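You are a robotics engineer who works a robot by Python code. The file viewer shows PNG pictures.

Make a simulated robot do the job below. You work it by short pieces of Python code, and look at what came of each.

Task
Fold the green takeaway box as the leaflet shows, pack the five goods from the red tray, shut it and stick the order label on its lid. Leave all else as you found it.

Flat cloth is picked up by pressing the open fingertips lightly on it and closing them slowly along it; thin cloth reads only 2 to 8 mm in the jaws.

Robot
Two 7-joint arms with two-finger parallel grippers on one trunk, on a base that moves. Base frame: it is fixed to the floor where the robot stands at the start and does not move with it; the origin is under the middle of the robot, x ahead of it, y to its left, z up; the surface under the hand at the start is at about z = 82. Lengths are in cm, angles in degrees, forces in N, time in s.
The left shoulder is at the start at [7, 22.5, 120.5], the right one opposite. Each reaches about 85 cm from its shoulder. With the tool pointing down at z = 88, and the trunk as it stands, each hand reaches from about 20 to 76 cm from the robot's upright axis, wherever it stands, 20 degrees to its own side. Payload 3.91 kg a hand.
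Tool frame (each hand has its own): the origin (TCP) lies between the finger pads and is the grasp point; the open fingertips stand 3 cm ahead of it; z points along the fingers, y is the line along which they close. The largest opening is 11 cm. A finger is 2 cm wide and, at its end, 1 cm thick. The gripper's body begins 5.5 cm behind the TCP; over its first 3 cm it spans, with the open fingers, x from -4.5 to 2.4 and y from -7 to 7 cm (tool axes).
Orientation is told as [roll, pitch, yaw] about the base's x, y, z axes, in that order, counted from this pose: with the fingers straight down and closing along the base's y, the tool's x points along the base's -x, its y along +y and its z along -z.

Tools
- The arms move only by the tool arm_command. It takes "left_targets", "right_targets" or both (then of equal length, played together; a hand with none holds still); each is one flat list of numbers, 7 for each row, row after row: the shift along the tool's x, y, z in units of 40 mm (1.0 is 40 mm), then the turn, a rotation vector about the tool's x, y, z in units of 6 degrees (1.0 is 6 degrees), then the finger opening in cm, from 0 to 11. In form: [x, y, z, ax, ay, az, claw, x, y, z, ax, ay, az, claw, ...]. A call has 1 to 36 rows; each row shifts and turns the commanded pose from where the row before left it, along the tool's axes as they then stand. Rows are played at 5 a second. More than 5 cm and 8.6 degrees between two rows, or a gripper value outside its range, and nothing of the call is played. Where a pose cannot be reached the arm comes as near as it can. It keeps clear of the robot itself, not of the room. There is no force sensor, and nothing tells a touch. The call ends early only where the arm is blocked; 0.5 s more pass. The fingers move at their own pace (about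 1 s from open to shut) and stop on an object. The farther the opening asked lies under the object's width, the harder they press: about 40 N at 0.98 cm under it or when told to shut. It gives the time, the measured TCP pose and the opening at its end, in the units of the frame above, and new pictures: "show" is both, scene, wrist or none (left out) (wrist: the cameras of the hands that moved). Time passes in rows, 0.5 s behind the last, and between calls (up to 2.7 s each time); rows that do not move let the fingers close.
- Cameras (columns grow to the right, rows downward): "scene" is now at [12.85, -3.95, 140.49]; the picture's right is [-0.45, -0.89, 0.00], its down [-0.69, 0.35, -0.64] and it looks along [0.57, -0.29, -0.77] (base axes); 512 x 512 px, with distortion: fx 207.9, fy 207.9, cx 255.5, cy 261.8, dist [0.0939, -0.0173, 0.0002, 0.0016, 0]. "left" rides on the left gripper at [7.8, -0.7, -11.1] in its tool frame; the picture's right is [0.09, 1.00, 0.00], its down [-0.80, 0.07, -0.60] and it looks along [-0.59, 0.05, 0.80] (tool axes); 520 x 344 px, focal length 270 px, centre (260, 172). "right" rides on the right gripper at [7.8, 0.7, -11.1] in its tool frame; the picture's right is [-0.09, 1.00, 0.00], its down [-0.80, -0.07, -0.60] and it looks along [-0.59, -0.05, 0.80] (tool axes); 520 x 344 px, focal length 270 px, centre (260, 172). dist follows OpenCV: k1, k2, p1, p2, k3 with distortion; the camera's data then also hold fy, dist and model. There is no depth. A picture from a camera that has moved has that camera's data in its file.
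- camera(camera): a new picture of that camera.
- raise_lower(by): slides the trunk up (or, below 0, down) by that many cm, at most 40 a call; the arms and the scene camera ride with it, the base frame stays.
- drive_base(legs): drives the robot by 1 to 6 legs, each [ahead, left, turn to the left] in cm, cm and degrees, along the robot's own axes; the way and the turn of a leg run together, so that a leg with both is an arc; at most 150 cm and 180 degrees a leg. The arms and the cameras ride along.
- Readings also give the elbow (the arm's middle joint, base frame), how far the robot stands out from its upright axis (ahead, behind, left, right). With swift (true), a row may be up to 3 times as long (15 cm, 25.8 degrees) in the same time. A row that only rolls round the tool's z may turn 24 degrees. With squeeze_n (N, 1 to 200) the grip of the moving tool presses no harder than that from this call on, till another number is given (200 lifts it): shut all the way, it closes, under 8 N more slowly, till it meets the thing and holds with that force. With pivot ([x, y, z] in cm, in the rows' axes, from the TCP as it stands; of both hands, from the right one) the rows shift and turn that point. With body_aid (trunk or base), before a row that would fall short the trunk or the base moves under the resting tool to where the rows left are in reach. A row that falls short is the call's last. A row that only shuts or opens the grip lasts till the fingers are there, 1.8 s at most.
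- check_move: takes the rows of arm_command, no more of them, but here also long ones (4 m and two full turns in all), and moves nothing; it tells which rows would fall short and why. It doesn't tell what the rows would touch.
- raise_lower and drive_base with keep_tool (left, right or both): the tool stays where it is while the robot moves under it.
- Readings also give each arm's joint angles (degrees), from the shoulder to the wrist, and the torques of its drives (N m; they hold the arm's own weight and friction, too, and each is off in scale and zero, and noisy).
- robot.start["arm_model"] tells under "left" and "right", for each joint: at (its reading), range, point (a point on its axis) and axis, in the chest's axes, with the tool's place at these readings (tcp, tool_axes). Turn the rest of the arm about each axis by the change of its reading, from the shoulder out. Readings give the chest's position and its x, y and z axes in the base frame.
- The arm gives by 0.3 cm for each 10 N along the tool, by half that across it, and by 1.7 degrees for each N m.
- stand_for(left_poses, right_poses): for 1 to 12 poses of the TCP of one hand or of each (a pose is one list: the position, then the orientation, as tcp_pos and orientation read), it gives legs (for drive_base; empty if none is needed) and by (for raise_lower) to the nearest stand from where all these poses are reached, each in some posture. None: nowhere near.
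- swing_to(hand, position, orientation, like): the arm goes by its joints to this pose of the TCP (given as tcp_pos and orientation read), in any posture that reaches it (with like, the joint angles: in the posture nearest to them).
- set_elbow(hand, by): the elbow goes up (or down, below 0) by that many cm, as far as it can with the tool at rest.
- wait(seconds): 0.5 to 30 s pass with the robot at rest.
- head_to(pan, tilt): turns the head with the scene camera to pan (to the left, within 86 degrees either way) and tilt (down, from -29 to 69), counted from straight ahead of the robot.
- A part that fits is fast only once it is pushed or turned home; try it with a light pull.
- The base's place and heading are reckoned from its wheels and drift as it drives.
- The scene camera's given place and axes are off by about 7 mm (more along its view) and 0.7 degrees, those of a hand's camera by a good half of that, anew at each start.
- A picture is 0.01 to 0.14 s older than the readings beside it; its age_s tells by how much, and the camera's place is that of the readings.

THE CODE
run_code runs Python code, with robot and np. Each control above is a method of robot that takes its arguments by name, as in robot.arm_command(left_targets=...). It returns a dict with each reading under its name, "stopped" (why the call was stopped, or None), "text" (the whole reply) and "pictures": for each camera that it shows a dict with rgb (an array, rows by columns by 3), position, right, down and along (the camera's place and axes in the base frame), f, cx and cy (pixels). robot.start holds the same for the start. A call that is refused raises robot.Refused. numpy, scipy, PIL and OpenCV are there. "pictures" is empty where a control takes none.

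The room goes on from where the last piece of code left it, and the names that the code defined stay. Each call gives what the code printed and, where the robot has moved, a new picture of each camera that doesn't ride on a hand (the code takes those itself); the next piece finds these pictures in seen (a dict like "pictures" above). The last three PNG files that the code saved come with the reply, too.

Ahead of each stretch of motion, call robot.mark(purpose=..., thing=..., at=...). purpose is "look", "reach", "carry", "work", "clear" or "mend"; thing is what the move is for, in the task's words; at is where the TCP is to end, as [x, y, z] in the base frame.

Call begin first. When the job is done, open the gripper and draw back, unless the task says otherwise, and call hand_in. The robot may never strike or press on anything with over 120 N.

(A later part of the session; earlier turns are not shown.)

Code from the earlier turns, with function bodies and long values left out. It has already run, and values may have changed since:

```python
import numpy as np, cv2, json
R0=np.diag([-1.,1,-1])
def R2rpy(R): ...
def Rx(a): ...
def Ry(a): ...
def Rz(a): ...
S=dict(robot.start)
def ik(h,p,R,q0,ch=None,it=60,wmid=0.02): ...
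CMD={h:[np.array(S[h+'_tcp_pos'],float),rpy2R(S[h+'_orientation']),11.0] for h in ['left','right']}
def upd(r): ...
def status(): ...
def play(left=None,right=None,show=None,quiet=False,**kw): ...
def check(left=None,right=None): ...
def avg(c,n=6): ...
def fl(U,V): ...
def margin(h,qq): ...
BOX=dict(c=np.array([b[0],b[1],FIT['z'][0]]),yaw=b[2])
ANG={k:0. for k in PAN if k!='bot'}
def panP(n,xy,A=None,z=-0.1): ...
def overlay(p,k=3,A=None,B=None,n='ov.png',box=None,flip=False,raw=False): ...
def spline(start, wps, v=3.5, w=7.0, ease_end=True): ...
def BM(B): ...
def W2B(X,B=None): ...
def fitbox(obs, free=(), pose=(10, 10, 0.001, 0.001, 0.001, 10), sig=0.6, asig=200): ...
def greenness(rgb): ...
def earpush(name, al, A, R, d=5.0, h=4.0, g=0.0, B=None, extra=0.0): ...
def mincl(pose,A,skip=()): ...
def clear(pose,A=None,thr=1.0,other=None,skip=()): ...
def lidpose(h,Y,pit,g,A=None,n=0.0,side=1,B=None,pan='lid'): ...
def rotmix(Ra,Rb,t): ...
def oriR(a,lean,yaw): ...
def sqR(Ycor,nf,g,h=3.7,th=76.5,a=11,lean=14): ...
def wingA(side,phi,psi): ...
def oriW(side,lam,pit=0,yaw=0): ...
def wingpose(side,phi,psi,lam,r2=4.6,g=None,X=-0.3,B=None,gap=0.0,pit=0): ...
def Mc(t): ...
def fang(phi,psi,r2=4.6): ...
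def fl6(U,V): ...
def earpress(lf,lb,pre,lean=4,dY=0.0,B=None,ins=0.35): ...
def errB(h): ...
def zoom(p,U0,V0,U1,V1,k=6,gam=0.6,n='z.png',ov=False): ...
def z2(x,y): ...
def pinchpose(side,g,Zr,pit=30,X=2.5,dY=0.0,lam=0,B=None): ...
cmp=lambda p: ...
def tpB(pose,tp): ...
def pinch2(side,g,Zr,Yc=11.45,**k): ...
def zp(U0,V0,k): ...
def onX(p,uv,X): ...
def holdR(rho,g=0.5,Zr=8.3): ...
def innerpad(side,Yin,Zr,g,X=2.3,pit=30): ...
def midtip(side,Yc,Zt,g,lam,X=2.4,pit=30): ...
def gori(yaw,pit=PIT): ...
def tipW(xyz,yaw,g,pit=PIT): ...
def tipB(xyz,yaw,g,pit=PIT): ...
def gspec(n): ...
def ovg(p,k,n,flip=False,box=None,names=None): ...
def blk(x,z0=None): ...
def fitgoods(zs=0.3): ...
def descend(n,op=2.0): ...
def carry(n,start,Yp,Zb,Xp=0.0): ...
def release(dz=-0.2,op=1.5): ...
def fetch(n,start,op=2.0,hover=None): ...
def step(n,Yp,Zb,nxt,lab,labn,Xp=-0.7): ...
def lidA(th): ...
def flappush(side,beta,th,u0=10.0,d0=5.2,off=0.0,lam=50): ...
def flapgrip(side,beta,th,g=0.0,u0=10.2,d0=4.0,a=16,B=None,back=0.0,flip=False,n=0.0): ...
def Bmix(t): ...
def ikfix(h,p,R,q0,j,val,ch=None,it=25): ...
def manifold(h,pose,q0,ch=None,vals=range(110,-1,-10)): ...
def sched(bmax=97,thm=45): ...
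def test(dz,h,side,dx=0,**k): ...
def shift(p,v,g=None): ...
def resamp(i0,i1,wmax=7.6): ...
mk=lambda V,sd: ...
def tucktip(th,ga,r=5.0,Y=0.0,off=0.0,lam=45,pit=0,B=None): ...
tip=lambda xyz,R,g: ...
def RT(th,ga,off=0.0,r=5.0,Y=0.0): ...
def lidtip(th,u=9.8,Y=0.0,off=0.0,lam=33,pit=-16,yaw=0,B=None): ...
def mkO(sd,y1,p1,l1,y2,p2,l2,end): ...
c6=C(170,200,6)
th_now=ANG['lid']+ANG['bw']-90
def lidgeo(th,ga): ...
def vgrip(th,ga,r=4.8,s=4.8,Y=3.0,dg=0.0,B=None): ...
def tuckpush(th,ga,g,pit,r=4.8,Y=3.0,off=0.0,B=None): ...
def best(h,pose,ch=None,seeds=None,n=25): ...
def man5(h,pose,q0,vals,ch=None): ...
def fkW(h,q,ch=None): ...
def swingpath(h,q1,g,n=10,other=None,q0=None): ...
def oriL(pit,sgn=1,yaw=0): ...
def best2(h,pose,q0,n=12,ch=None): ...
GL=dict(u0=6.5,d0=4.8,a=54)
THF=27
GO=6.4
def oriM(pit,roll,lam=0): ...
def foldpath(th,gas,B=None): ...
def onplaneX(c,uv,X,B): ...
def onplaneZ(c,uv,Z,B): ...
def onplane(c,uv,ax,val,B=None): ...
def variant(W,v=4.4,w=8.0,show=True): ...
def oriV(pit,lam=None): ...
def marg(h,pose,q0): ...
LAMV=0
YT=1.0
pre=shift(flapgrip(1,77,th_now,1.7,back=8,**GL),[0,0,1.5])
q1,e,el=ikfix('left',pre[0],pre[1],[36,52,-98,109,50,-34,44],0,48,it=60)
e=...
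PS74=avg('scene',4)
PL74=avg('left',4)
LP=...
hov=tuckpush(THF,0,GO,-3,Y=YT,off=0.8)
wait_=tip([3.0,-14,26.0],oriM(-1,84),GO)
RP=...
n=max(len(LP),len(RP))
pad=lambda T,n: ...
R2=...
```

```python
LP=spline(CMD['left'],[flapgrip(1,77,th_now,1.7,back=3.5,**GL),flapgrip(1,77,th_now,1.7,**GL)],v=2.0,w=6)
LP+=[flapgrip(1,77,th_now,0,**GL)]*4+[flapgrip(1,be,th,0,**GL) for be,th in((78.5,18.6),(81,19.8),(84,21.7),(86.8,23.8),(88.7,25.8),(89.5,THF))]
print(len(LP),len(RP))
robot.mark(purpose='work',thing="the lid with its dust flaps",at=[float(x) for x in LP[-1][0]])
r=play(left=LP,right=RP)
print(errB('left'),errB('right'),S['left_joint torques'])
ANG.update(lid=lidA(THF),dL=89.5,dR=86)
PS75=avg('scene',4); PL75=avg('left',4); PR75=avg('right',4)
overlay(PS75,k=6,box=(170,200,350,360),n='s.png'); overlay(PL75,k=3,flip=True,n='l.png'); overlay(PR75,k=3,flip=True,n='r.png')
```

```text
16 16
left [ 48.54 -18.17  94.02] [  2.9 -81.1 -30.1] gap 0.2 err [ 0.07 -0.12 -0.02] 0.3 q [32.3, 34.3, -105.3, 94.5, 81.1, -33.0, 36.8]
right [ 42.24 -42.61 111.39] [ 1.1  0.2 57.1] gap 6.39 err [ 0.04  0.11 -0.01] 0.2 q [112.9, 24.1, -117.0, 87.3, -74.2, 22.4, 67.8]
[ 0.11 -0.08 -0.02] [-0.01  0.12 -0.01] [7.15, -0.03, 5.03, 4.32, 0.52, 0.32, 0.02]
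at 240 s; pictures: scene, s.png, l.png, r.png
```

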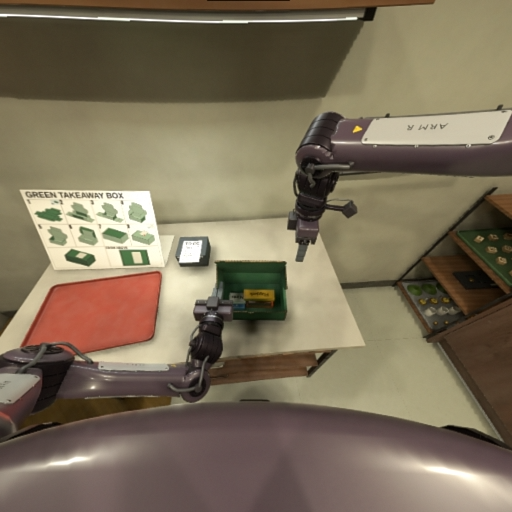

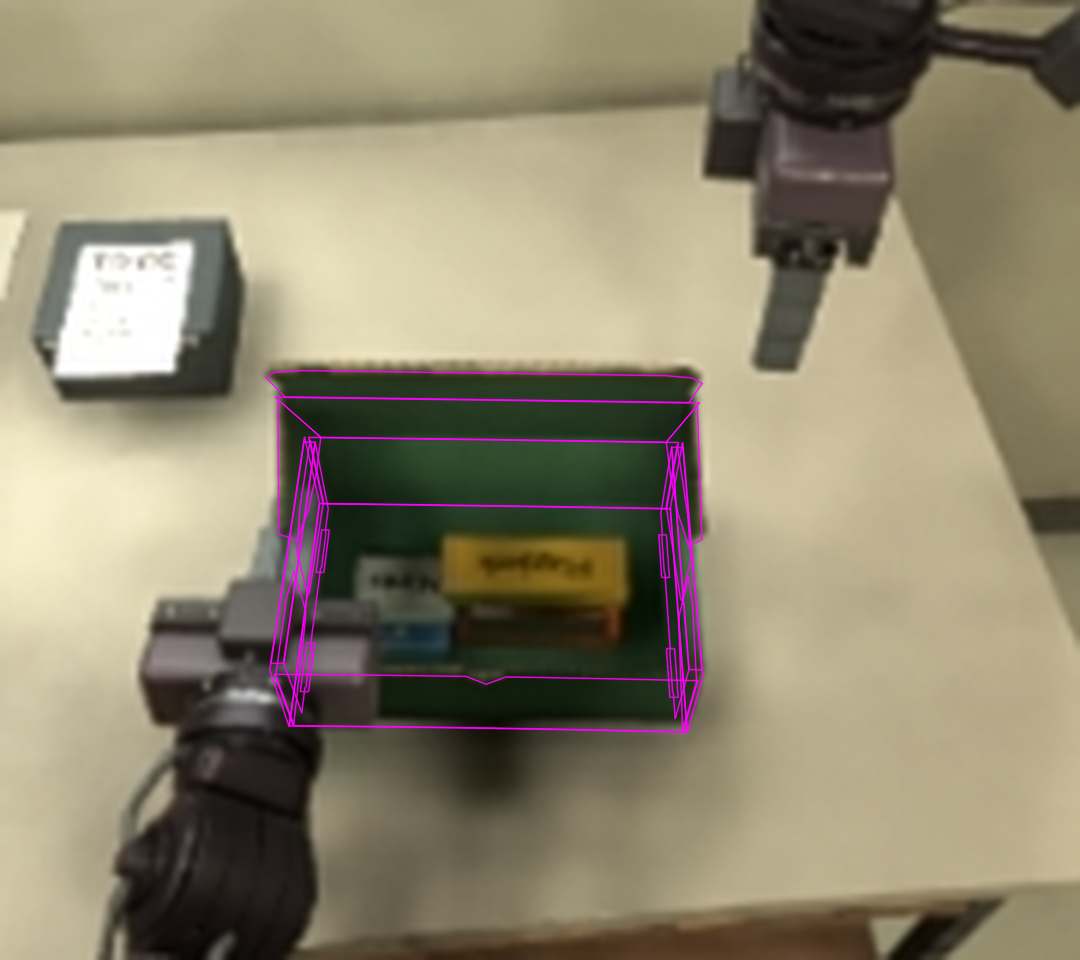

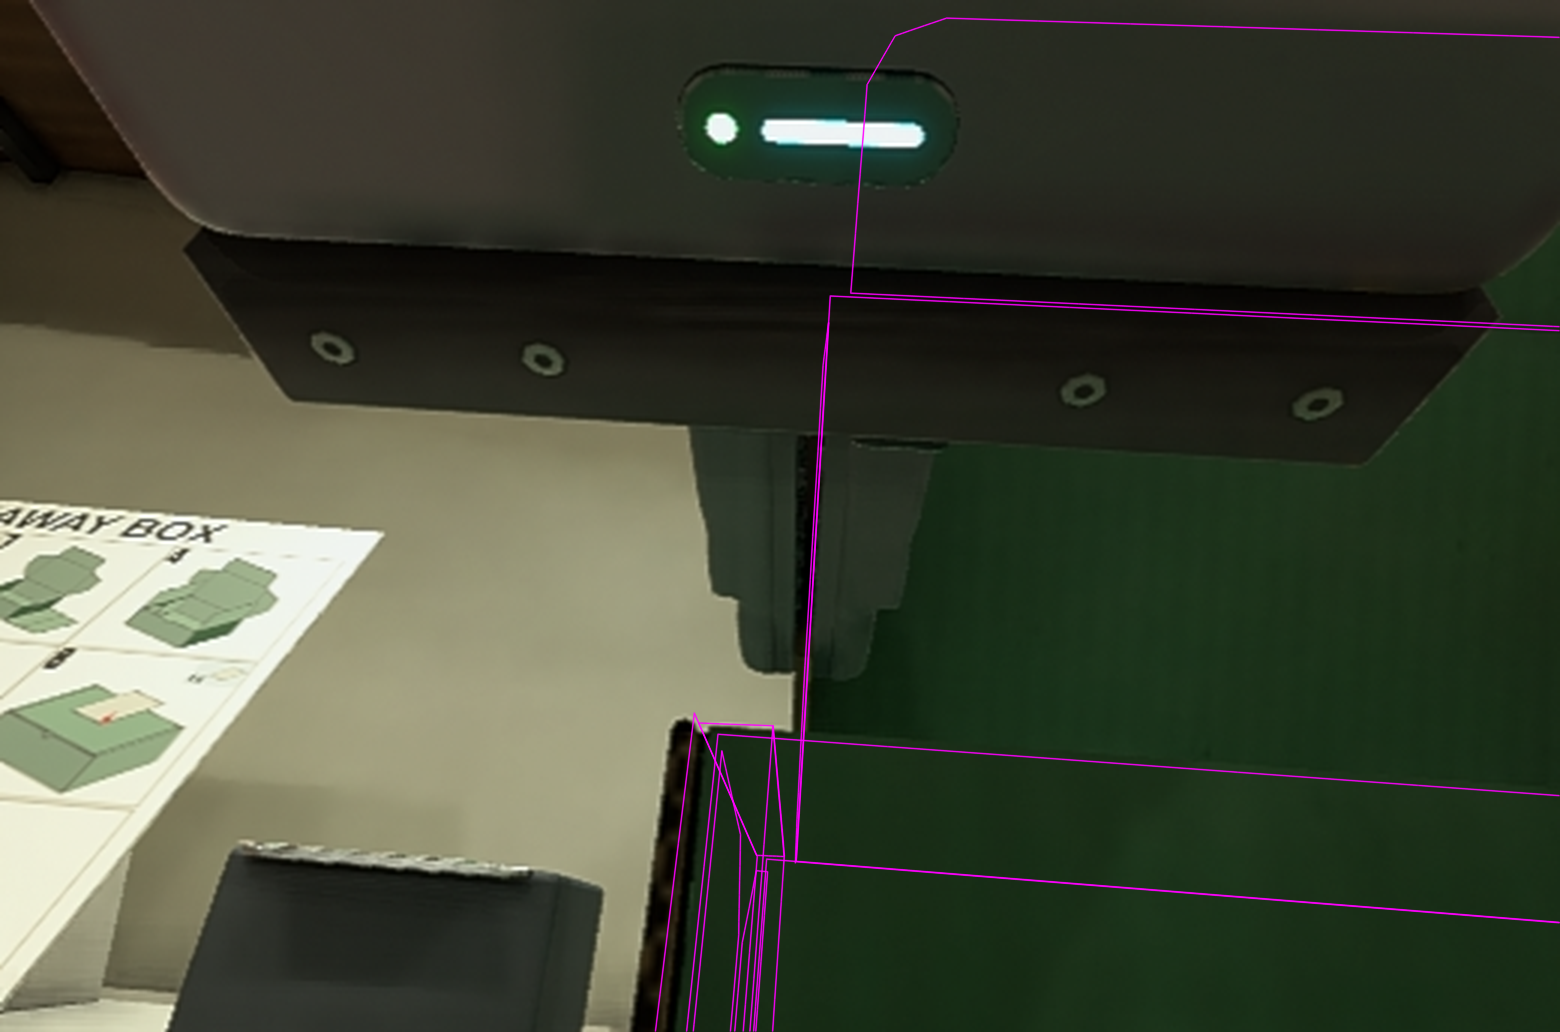

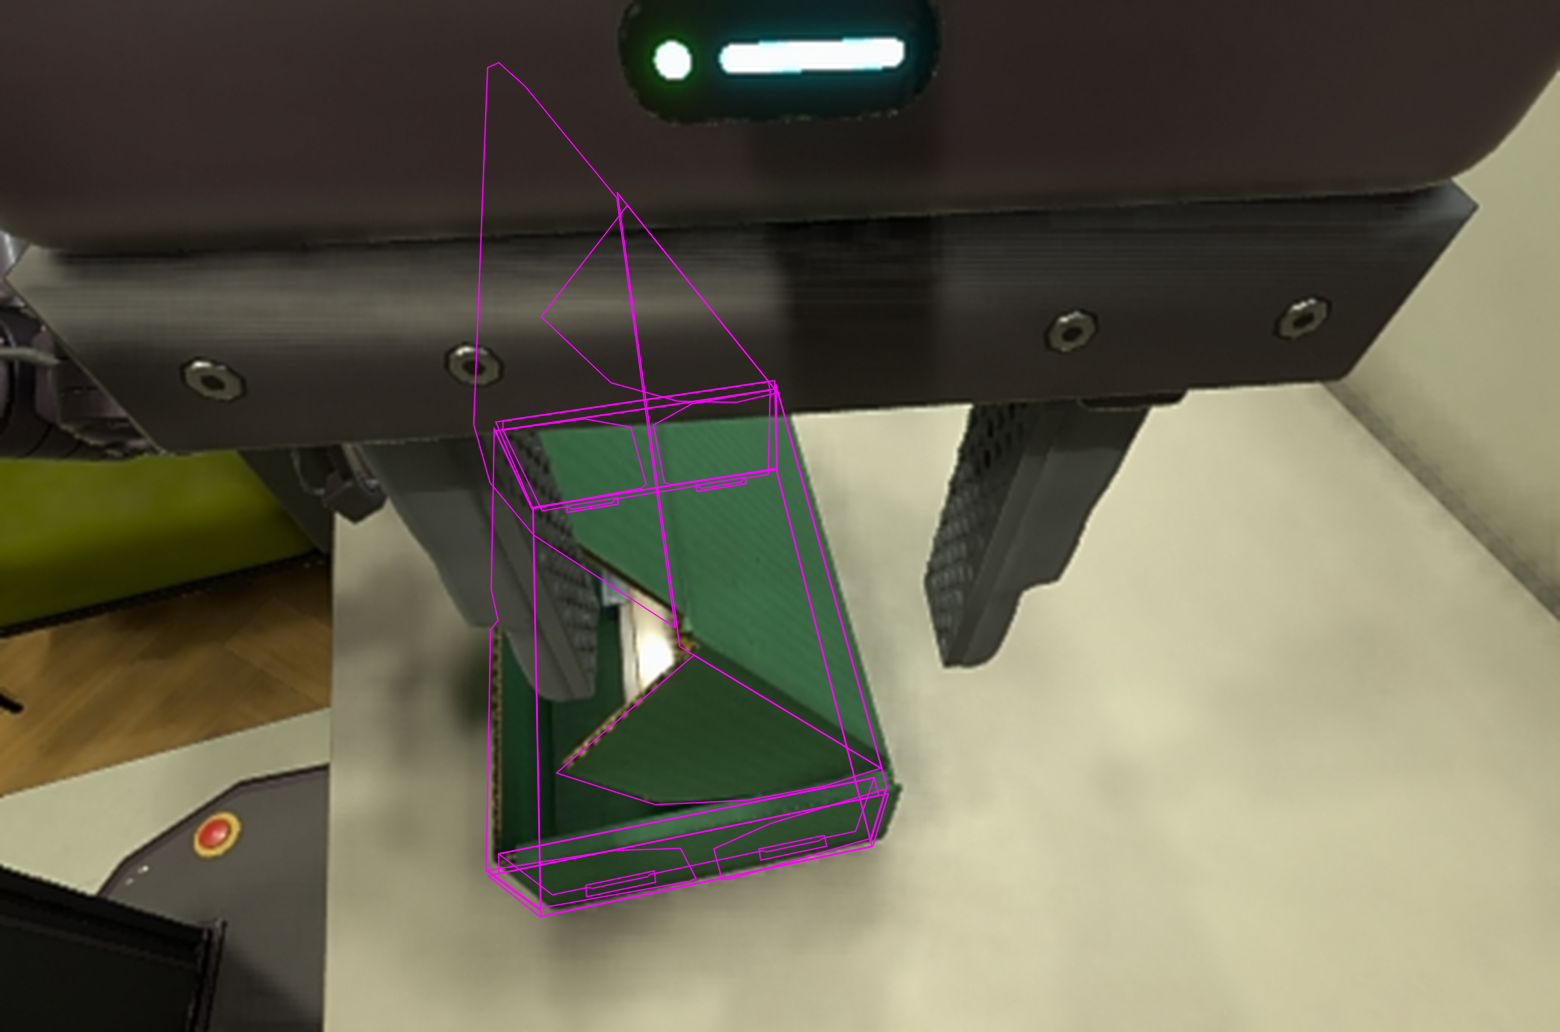

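```python
zoom(PR75,450,510,960,960,k=9,n='z.png')
```

```text
at 240 s; pictures: z.png
```

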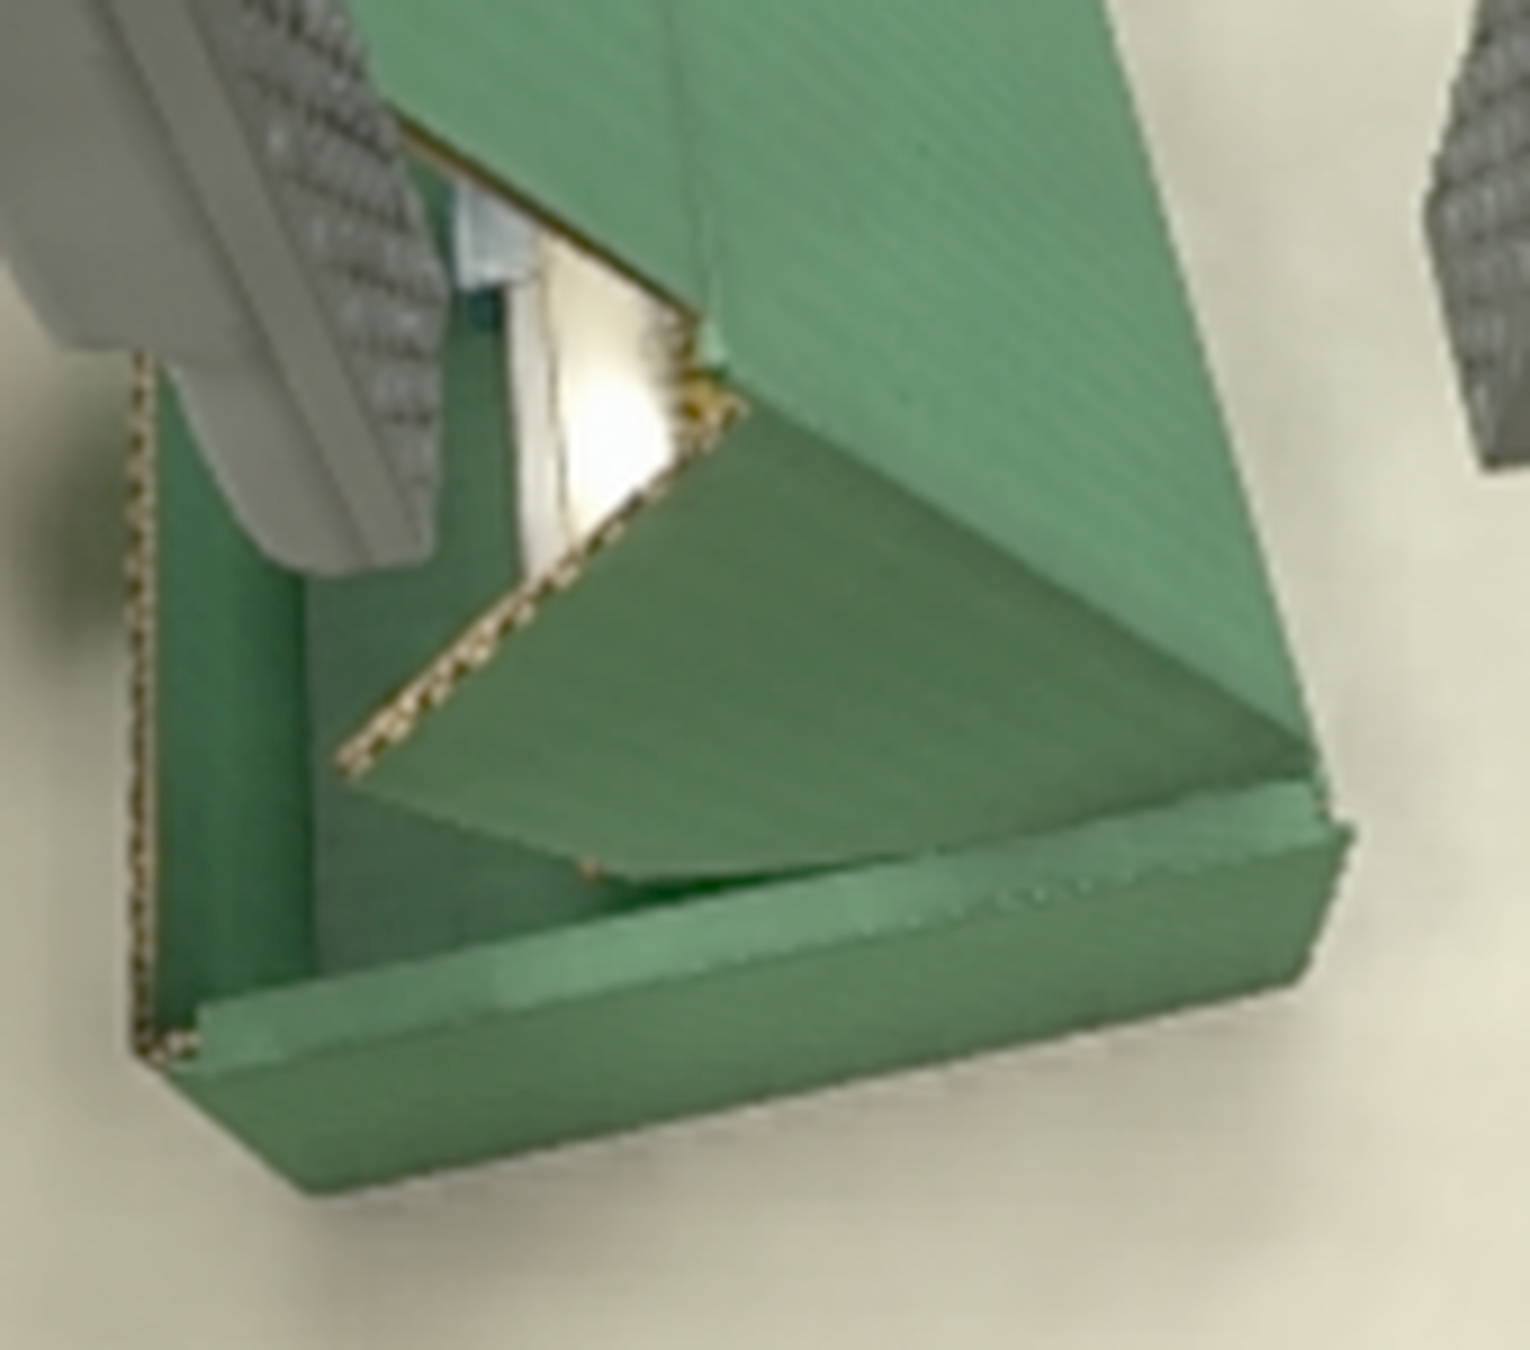

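```python
B_c=dict(BOX,c=BOX['c'].copy())
z9=lambda x,y:fl(450+x/3,510+y/3)
obs=[(PR75,'lid',(30.15,-10.78),z9(712,372)),(PR75,'tuck',(30.25,-10.25),z9(698,325)),(PR75,'dR',(27.05,-17.5),z9(342,765)),(PR75,'oR',(7.74,-19.54),z9(1354,832)),(PR75,'fw',(-15.24,-11.55),z9(143,1050)),
(PR75,'bot',(-7.7,-11.8),z9(312,1186)),(PR75,'bot',(7.7,-11.8),z9(1300,974)),(PR75,'lid',(15.4,-10.78),z9(1312,755)),
(PS75,'fw',(-14.2,0),c6(486,678)),(PS75,'tuck',(37.5,0),c6(485,366)),(PL75,'oL',(-7.74,19.54),fl(683,722))]
fitbox(obs,free=('lid','dR','fw'),pose=(3,3,0.15,0.001,0.001,0.7))
BOX['roll']=0;BOX['pitch']=0
print(BOX,W2B(BOX['c'],B_c)); print('theta',ANG['lid']+ANG['bw']-90)
overlay(PR75,k=3,flip=True,n='r.png'); overlay(PS75,k=6,box=(170,200,350,360),n='s.png')
print('fw top',panP('fw',(-15.24,0)),'hinge',panP('lid',(15.4,0)),'crease',panP('lid',(30.25,0)))
```

```text
shift [ 0.51  0.2   0.04 -0.   -0.   -0.02] {'lid': (28.5, 0.3), 'dR': (86.4, 0.6), 'fw': (88.2, 0.6)} res [1.9 1.  1.7 0.8 0.9 1.5 1.6 1.8 0.7 1.6 1.3]
{'yaw': np.float64(-26.872260313430115), 'roll': 0, 'c': array([ 46.34, -28.9 ,  82.39]), 'pitch': 0} [0.51 0.2  0.04]
theta 28.084664421264534
fw top [-7.94  0.    7.44] hinge [7.75 0.   7.6 ] crease [ 0.76  0.   20.7 ]
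at 240 s; pictures: r.png, s.png
```

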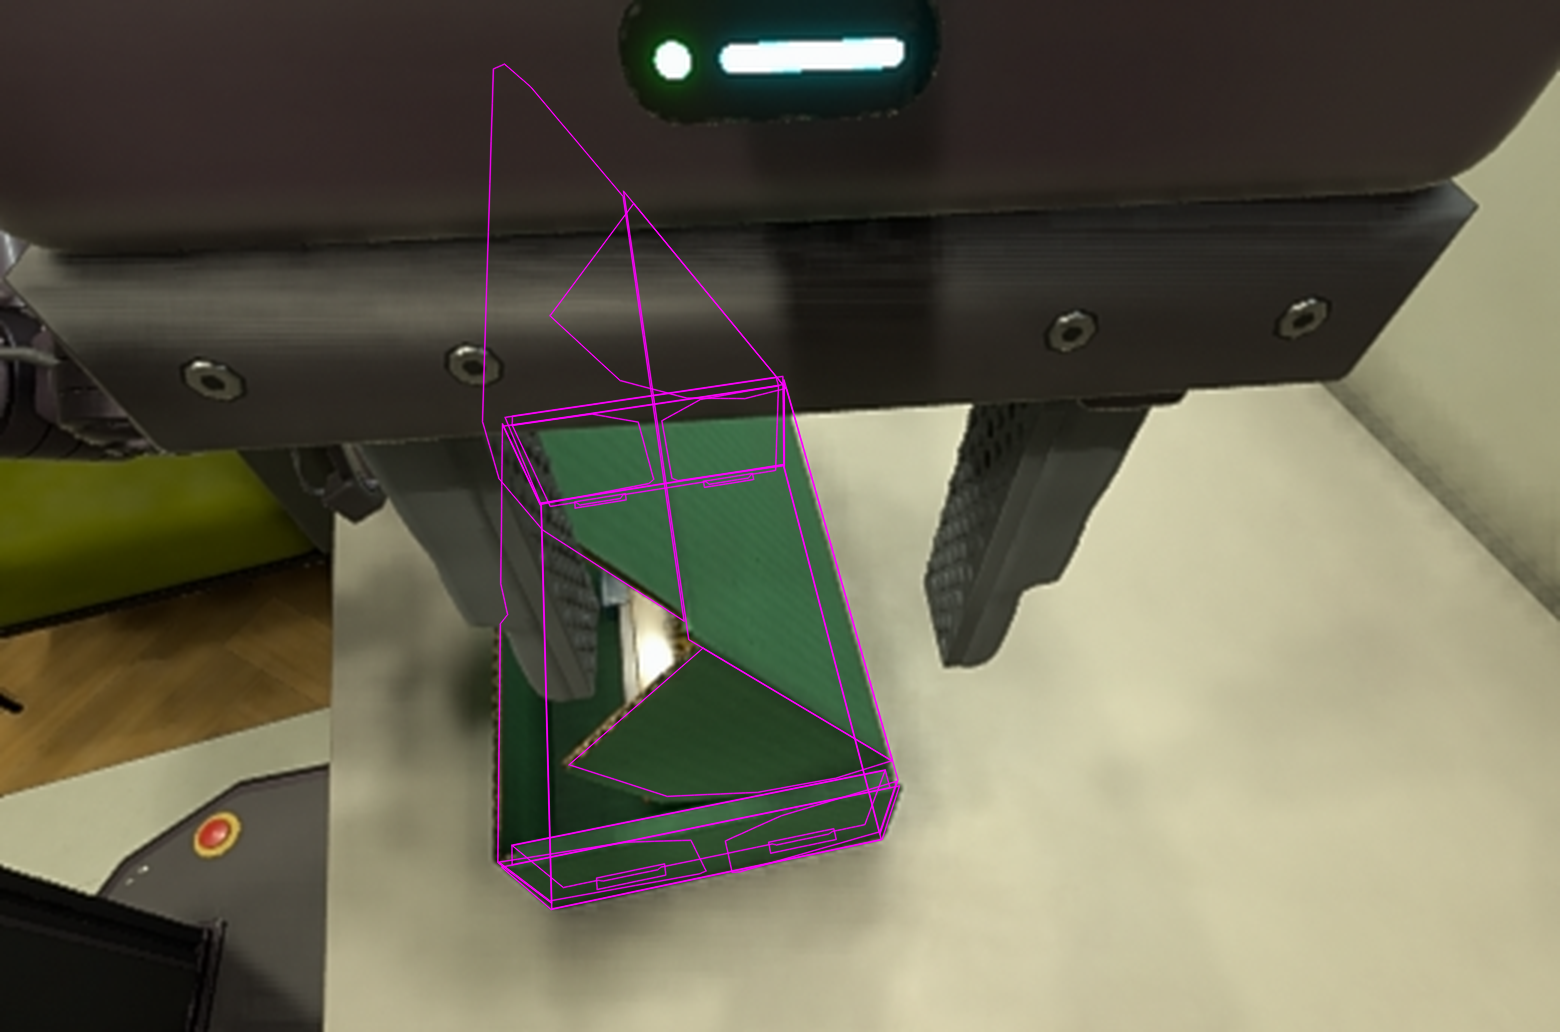

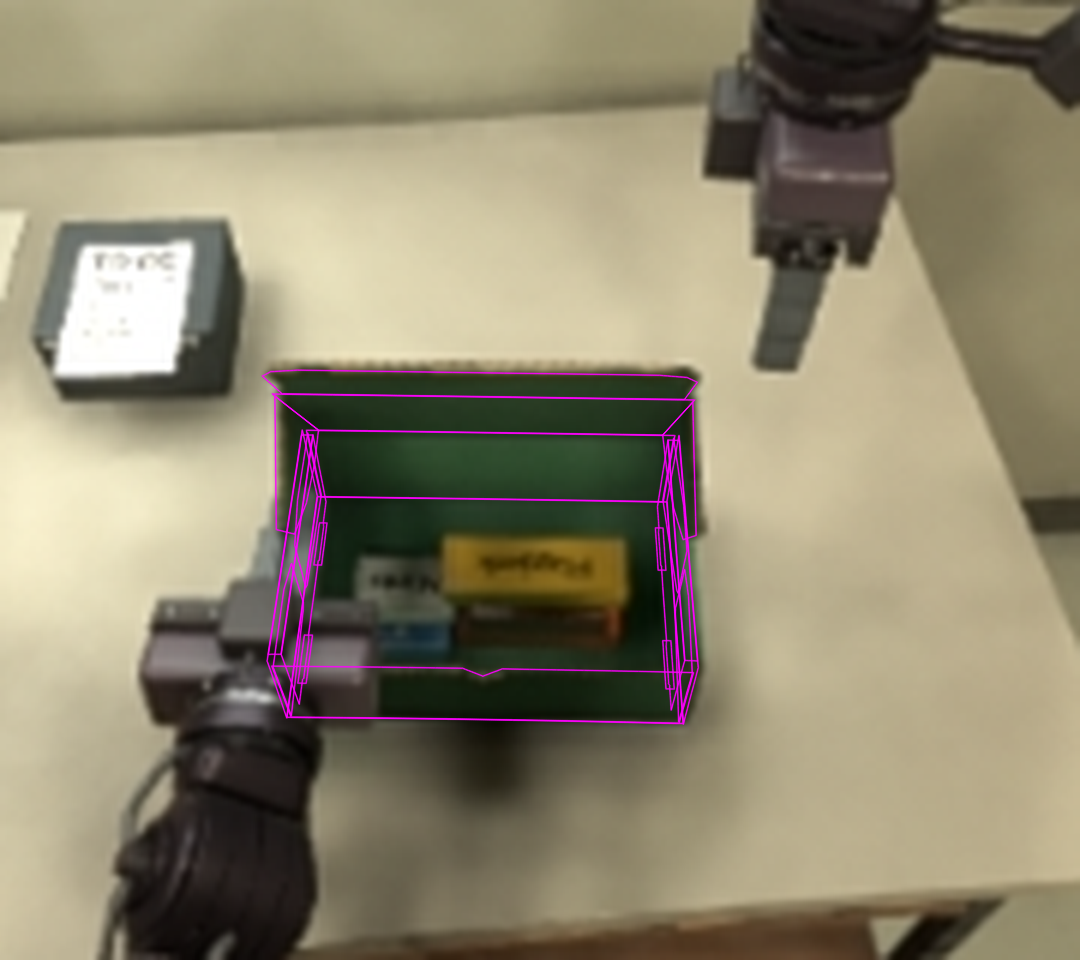

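```python
BOX['c']=BOX['c']+BM(BOX)@np.array([-0.05,-0.12,-0.04]); THF=27.7; ANG['lid']=lidA(THF); GA=110
def foldpath(th,gas,B=None,p0=-3):
    pe=vgrip(th,GA,Y=YT,B=B); pit=-np.degrees(np.arcsin(-(BM(B or BOX).T@pe[1])[0,2]))
    return [tuckpush(th,ga,GO,np.interp(ga,[0,95],[p0,pit]),Y=YT,B=B) for ga in gas]
bad={}
for ga in range(0,116,5):
    for s_ in clear(CMD['left'],dict(ANG,tuck=ga),thr=2.0,skip=('dL',)):
        k,v=s_.split(); bad[k]=min(bad.get(k,9),float(v))
print(bad)
hov=tuckpush(THF,0,GO,-3,Y=YT-1.0,off=0.6)
R1=spline(CMD['right'],[tip([3.7,-10.5,26.0],oriM(-2,88),GO),tip([3.7,-5,25.8],oriM(-3,90),GO),hov],v=4.0,ease_end=False)
gas=[3,13,26,40,54,68,81,92,100,105]
F1=foldpath(THF,gas); V=vgrip(THF,GA,Y=YT)
for p in R1: print(np.round(tpB(p,(0,0,3)),1),clear(p,thr=1.5,other=CMD['left']))
for p,ga in zip(F1+[V],gas+[GA]): print(ga,np.round(tpB(p,(0,0,3)),2),round(p[2],2),clear(p,dict(ANG,tuck=ga),thr=1.0,other=CMD['left']))
r=check(right=R1+F1+[V])
```

```text
{'body/tuck': 2.0}
[  3.7 -10.7  26. ] ['f+/tuck 1.3']
[ 3.7 -7.1 26. ] ['f+/tuck 1.3']
[ 3.6 -3.5 25.8] ['f+/tuck 1.1']
[ 3.  -0.  25.5] ['f+/tuck 0.5']
3 [ 2.23  1.   25.05] 6.4 ['f+/tuck -0.1']
13 [ 1.43  1.   24.54] 6.4 ['f+/tuck -0.0']
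26 [ 0.52  1.   23.69] 6.4 ['f+/tuck -0.1']
40 [-0.22  1.   22.56] 6.4 ['f+/tuck -0.1']
54 [-0.68  1.   21.29] 6.4 ['f+/tuck -0.0']
68 [-0.75  1.   20.03] 6.4 ['f-/lid 0.8', 'f+/tuck -0.0']
81 [-0.55  1.   18.93] 6.4 ['f-/lid 0.4', 'f+/tuck -0.0']
92 [-0.19  1.   18.06] 6.4 ['f-/lid 0.3', 'f+/tuck -0.0']
100 [ 0.17  1.   17.49] 6.4 ['f-/lid 0.4', 'f+/tuck -0.0']
105 [ 0.43  1.   17.16] 6.4 ['f-/lid 0.5', 'f+/tuck -0.0']
110 [ 0.36  1.   16.9 ] 5.67 ['f-/lid -0.0', 'f+/tuck -0.0']
every row is in reach
at 240 s; pictures: scene
```

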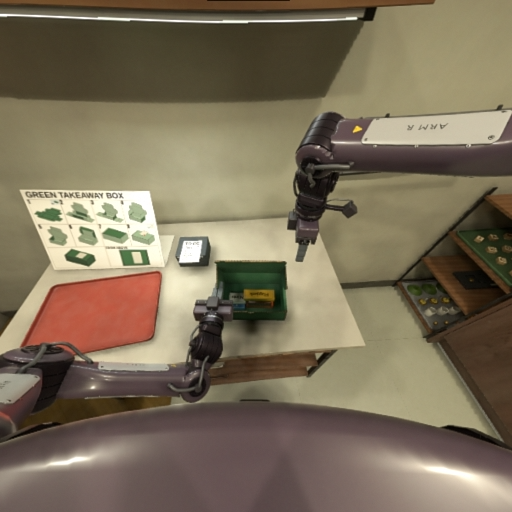

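```python
robot.mark(purpose='work',thing="the lid's tuck flap",at=[float(x) for x in F1[-1][0]])
r=play(right=R1+F1)
print(errB('left'),errB('right'),S['left_joint torques'],S['right_joint torques'])
ANG.update(tuck=105)
PS76=avg('scene',4); PL76=avg('left',4); PR76=avg('right',4)
overlay(PS76,k=6,box=(170,200,350,360),n='s.png'); overlay(PL76,k=3,flip=True,n='l.png'); overlay(PR76,k=3,flip=True,n='r.png')
```

```text
left [ 48.56 -18.    94.08] [  4.3 -80.9 -31.3] gap 0.2 err [0.09 0.05 0.04] 0.5 q [32.0, 33.7, -105.2, 93.1, 80.8, -33.0, 37.4]
right [ 47.39 -28.26 102.43] [ 7.7  0.2 63. ] gap 6.44 err [-0.02  0.2  -0.06] 0.5 q [100.2, -3.8, -120.7, 65.1, -67.8, 29.1, 70.8]
[0.05 0.08 0.04] [-0.11  0.16 -0.06] [7.41, -0.86, 5.35, 5.3, 0.9, 0.85, 0.21] [21.35, 2.66, 5.99, -3.76, 0.47, -0.54, 0.05]
at 244 s; pictures: scene, s.png, l.png, r.png
```

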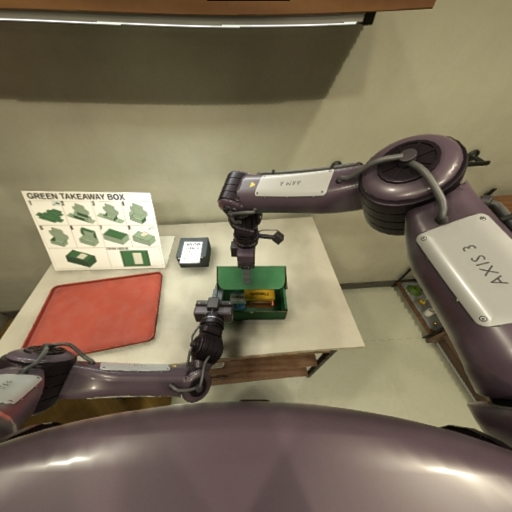

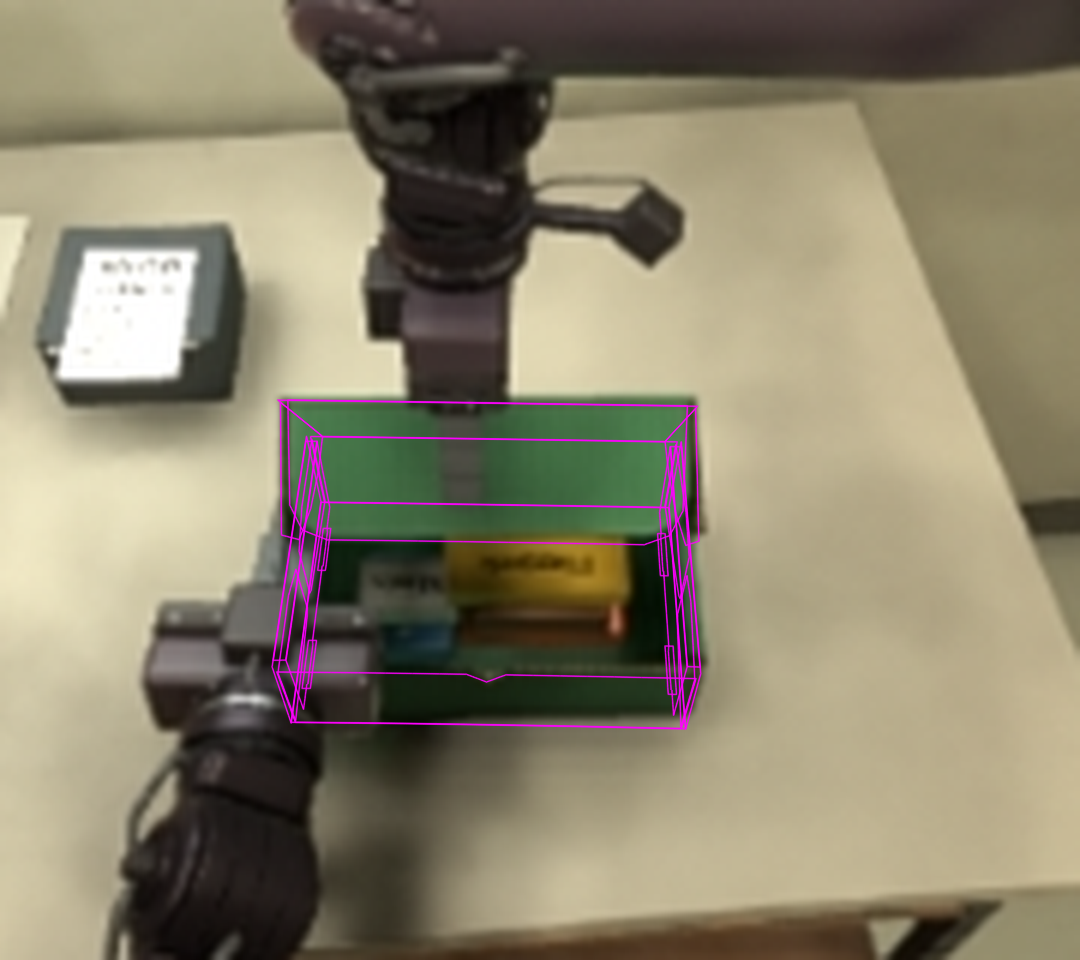

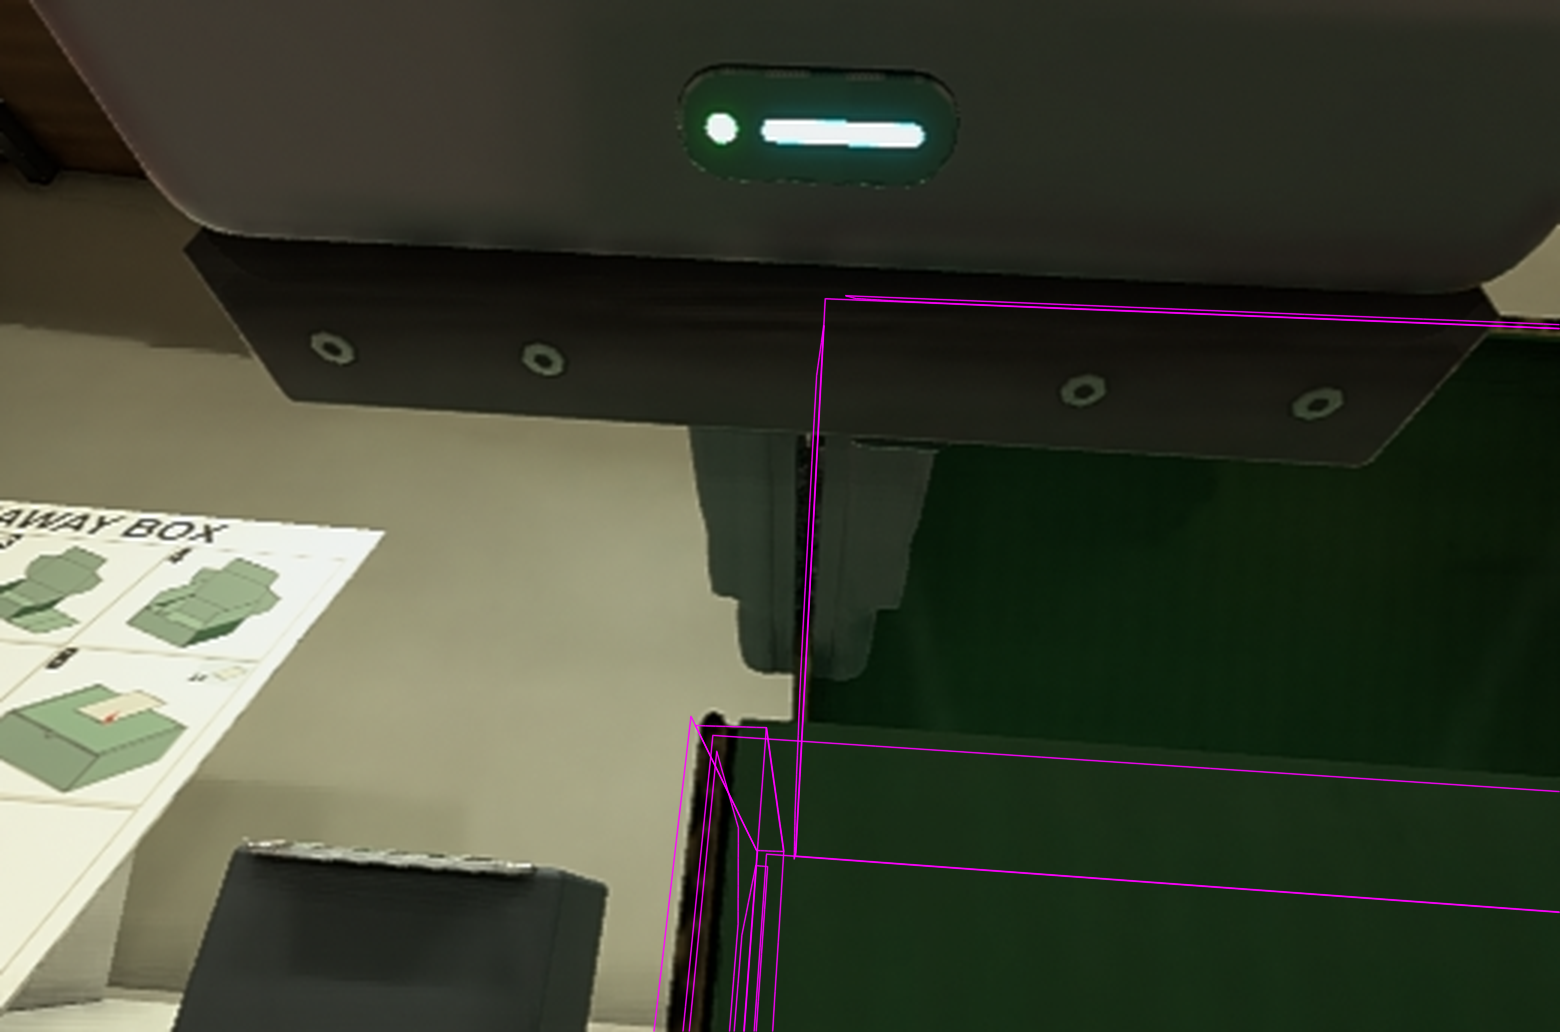

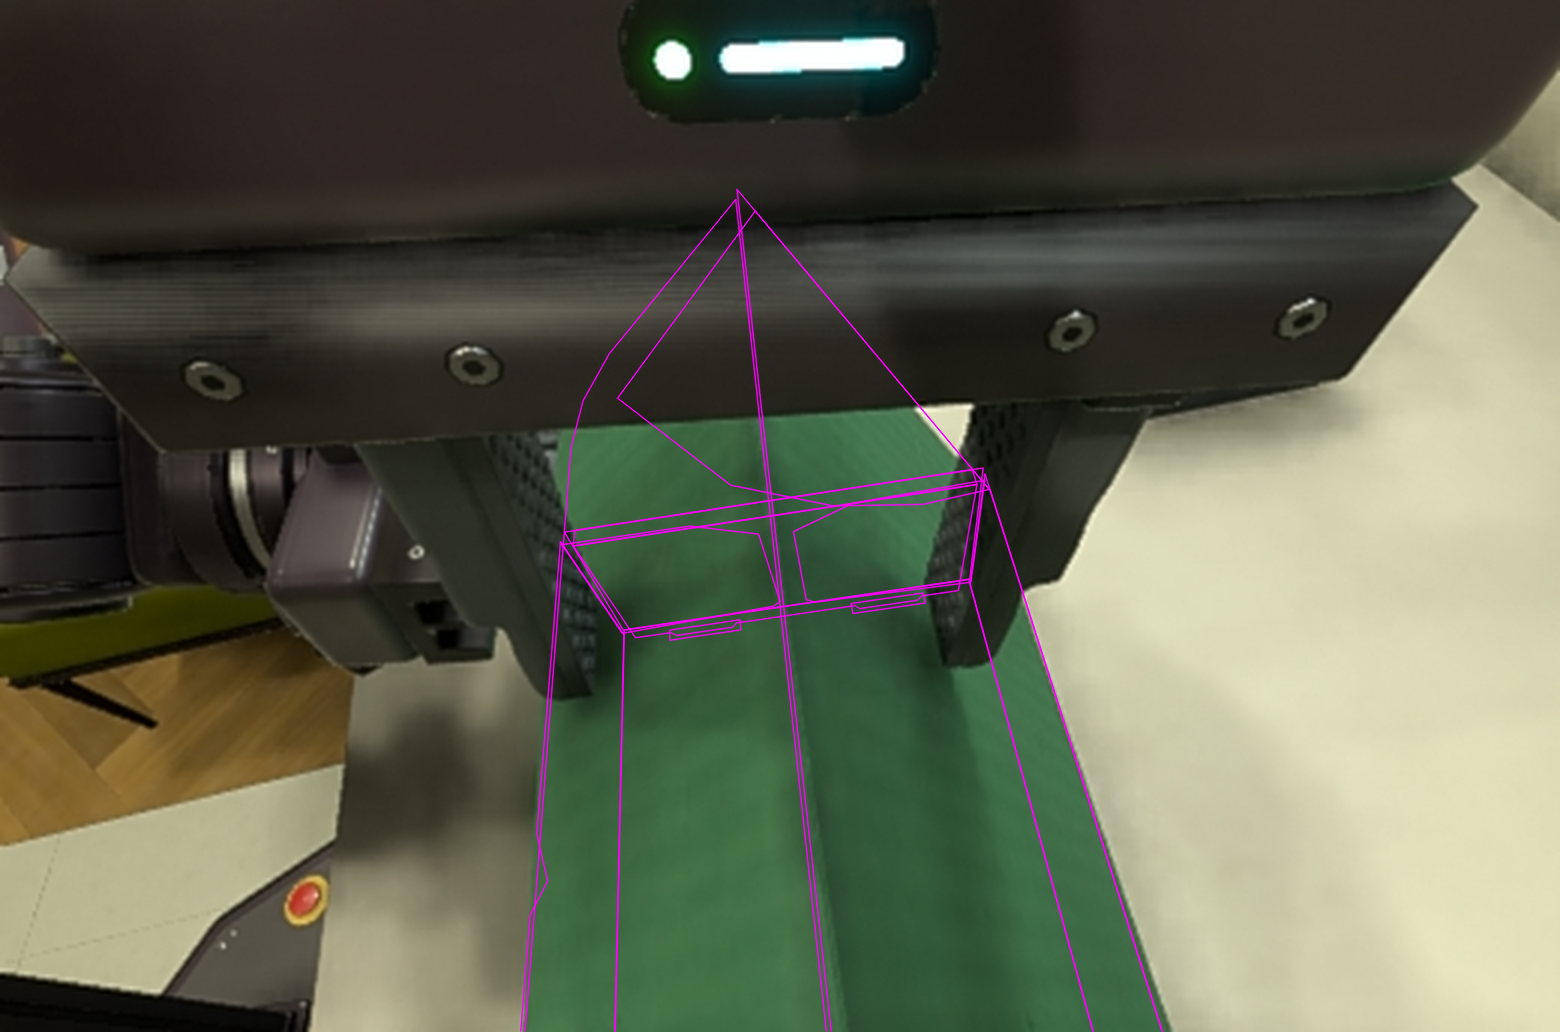

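```python
overlay(PS76,k=10,box=(205,255,300,330),raw=True,n='s.png')
zoom(PR76,450,390,1230,1032,k=5,gam=0.8,n='z.png')
```

```text
at 244 s; pictures: s.png, z.png
```

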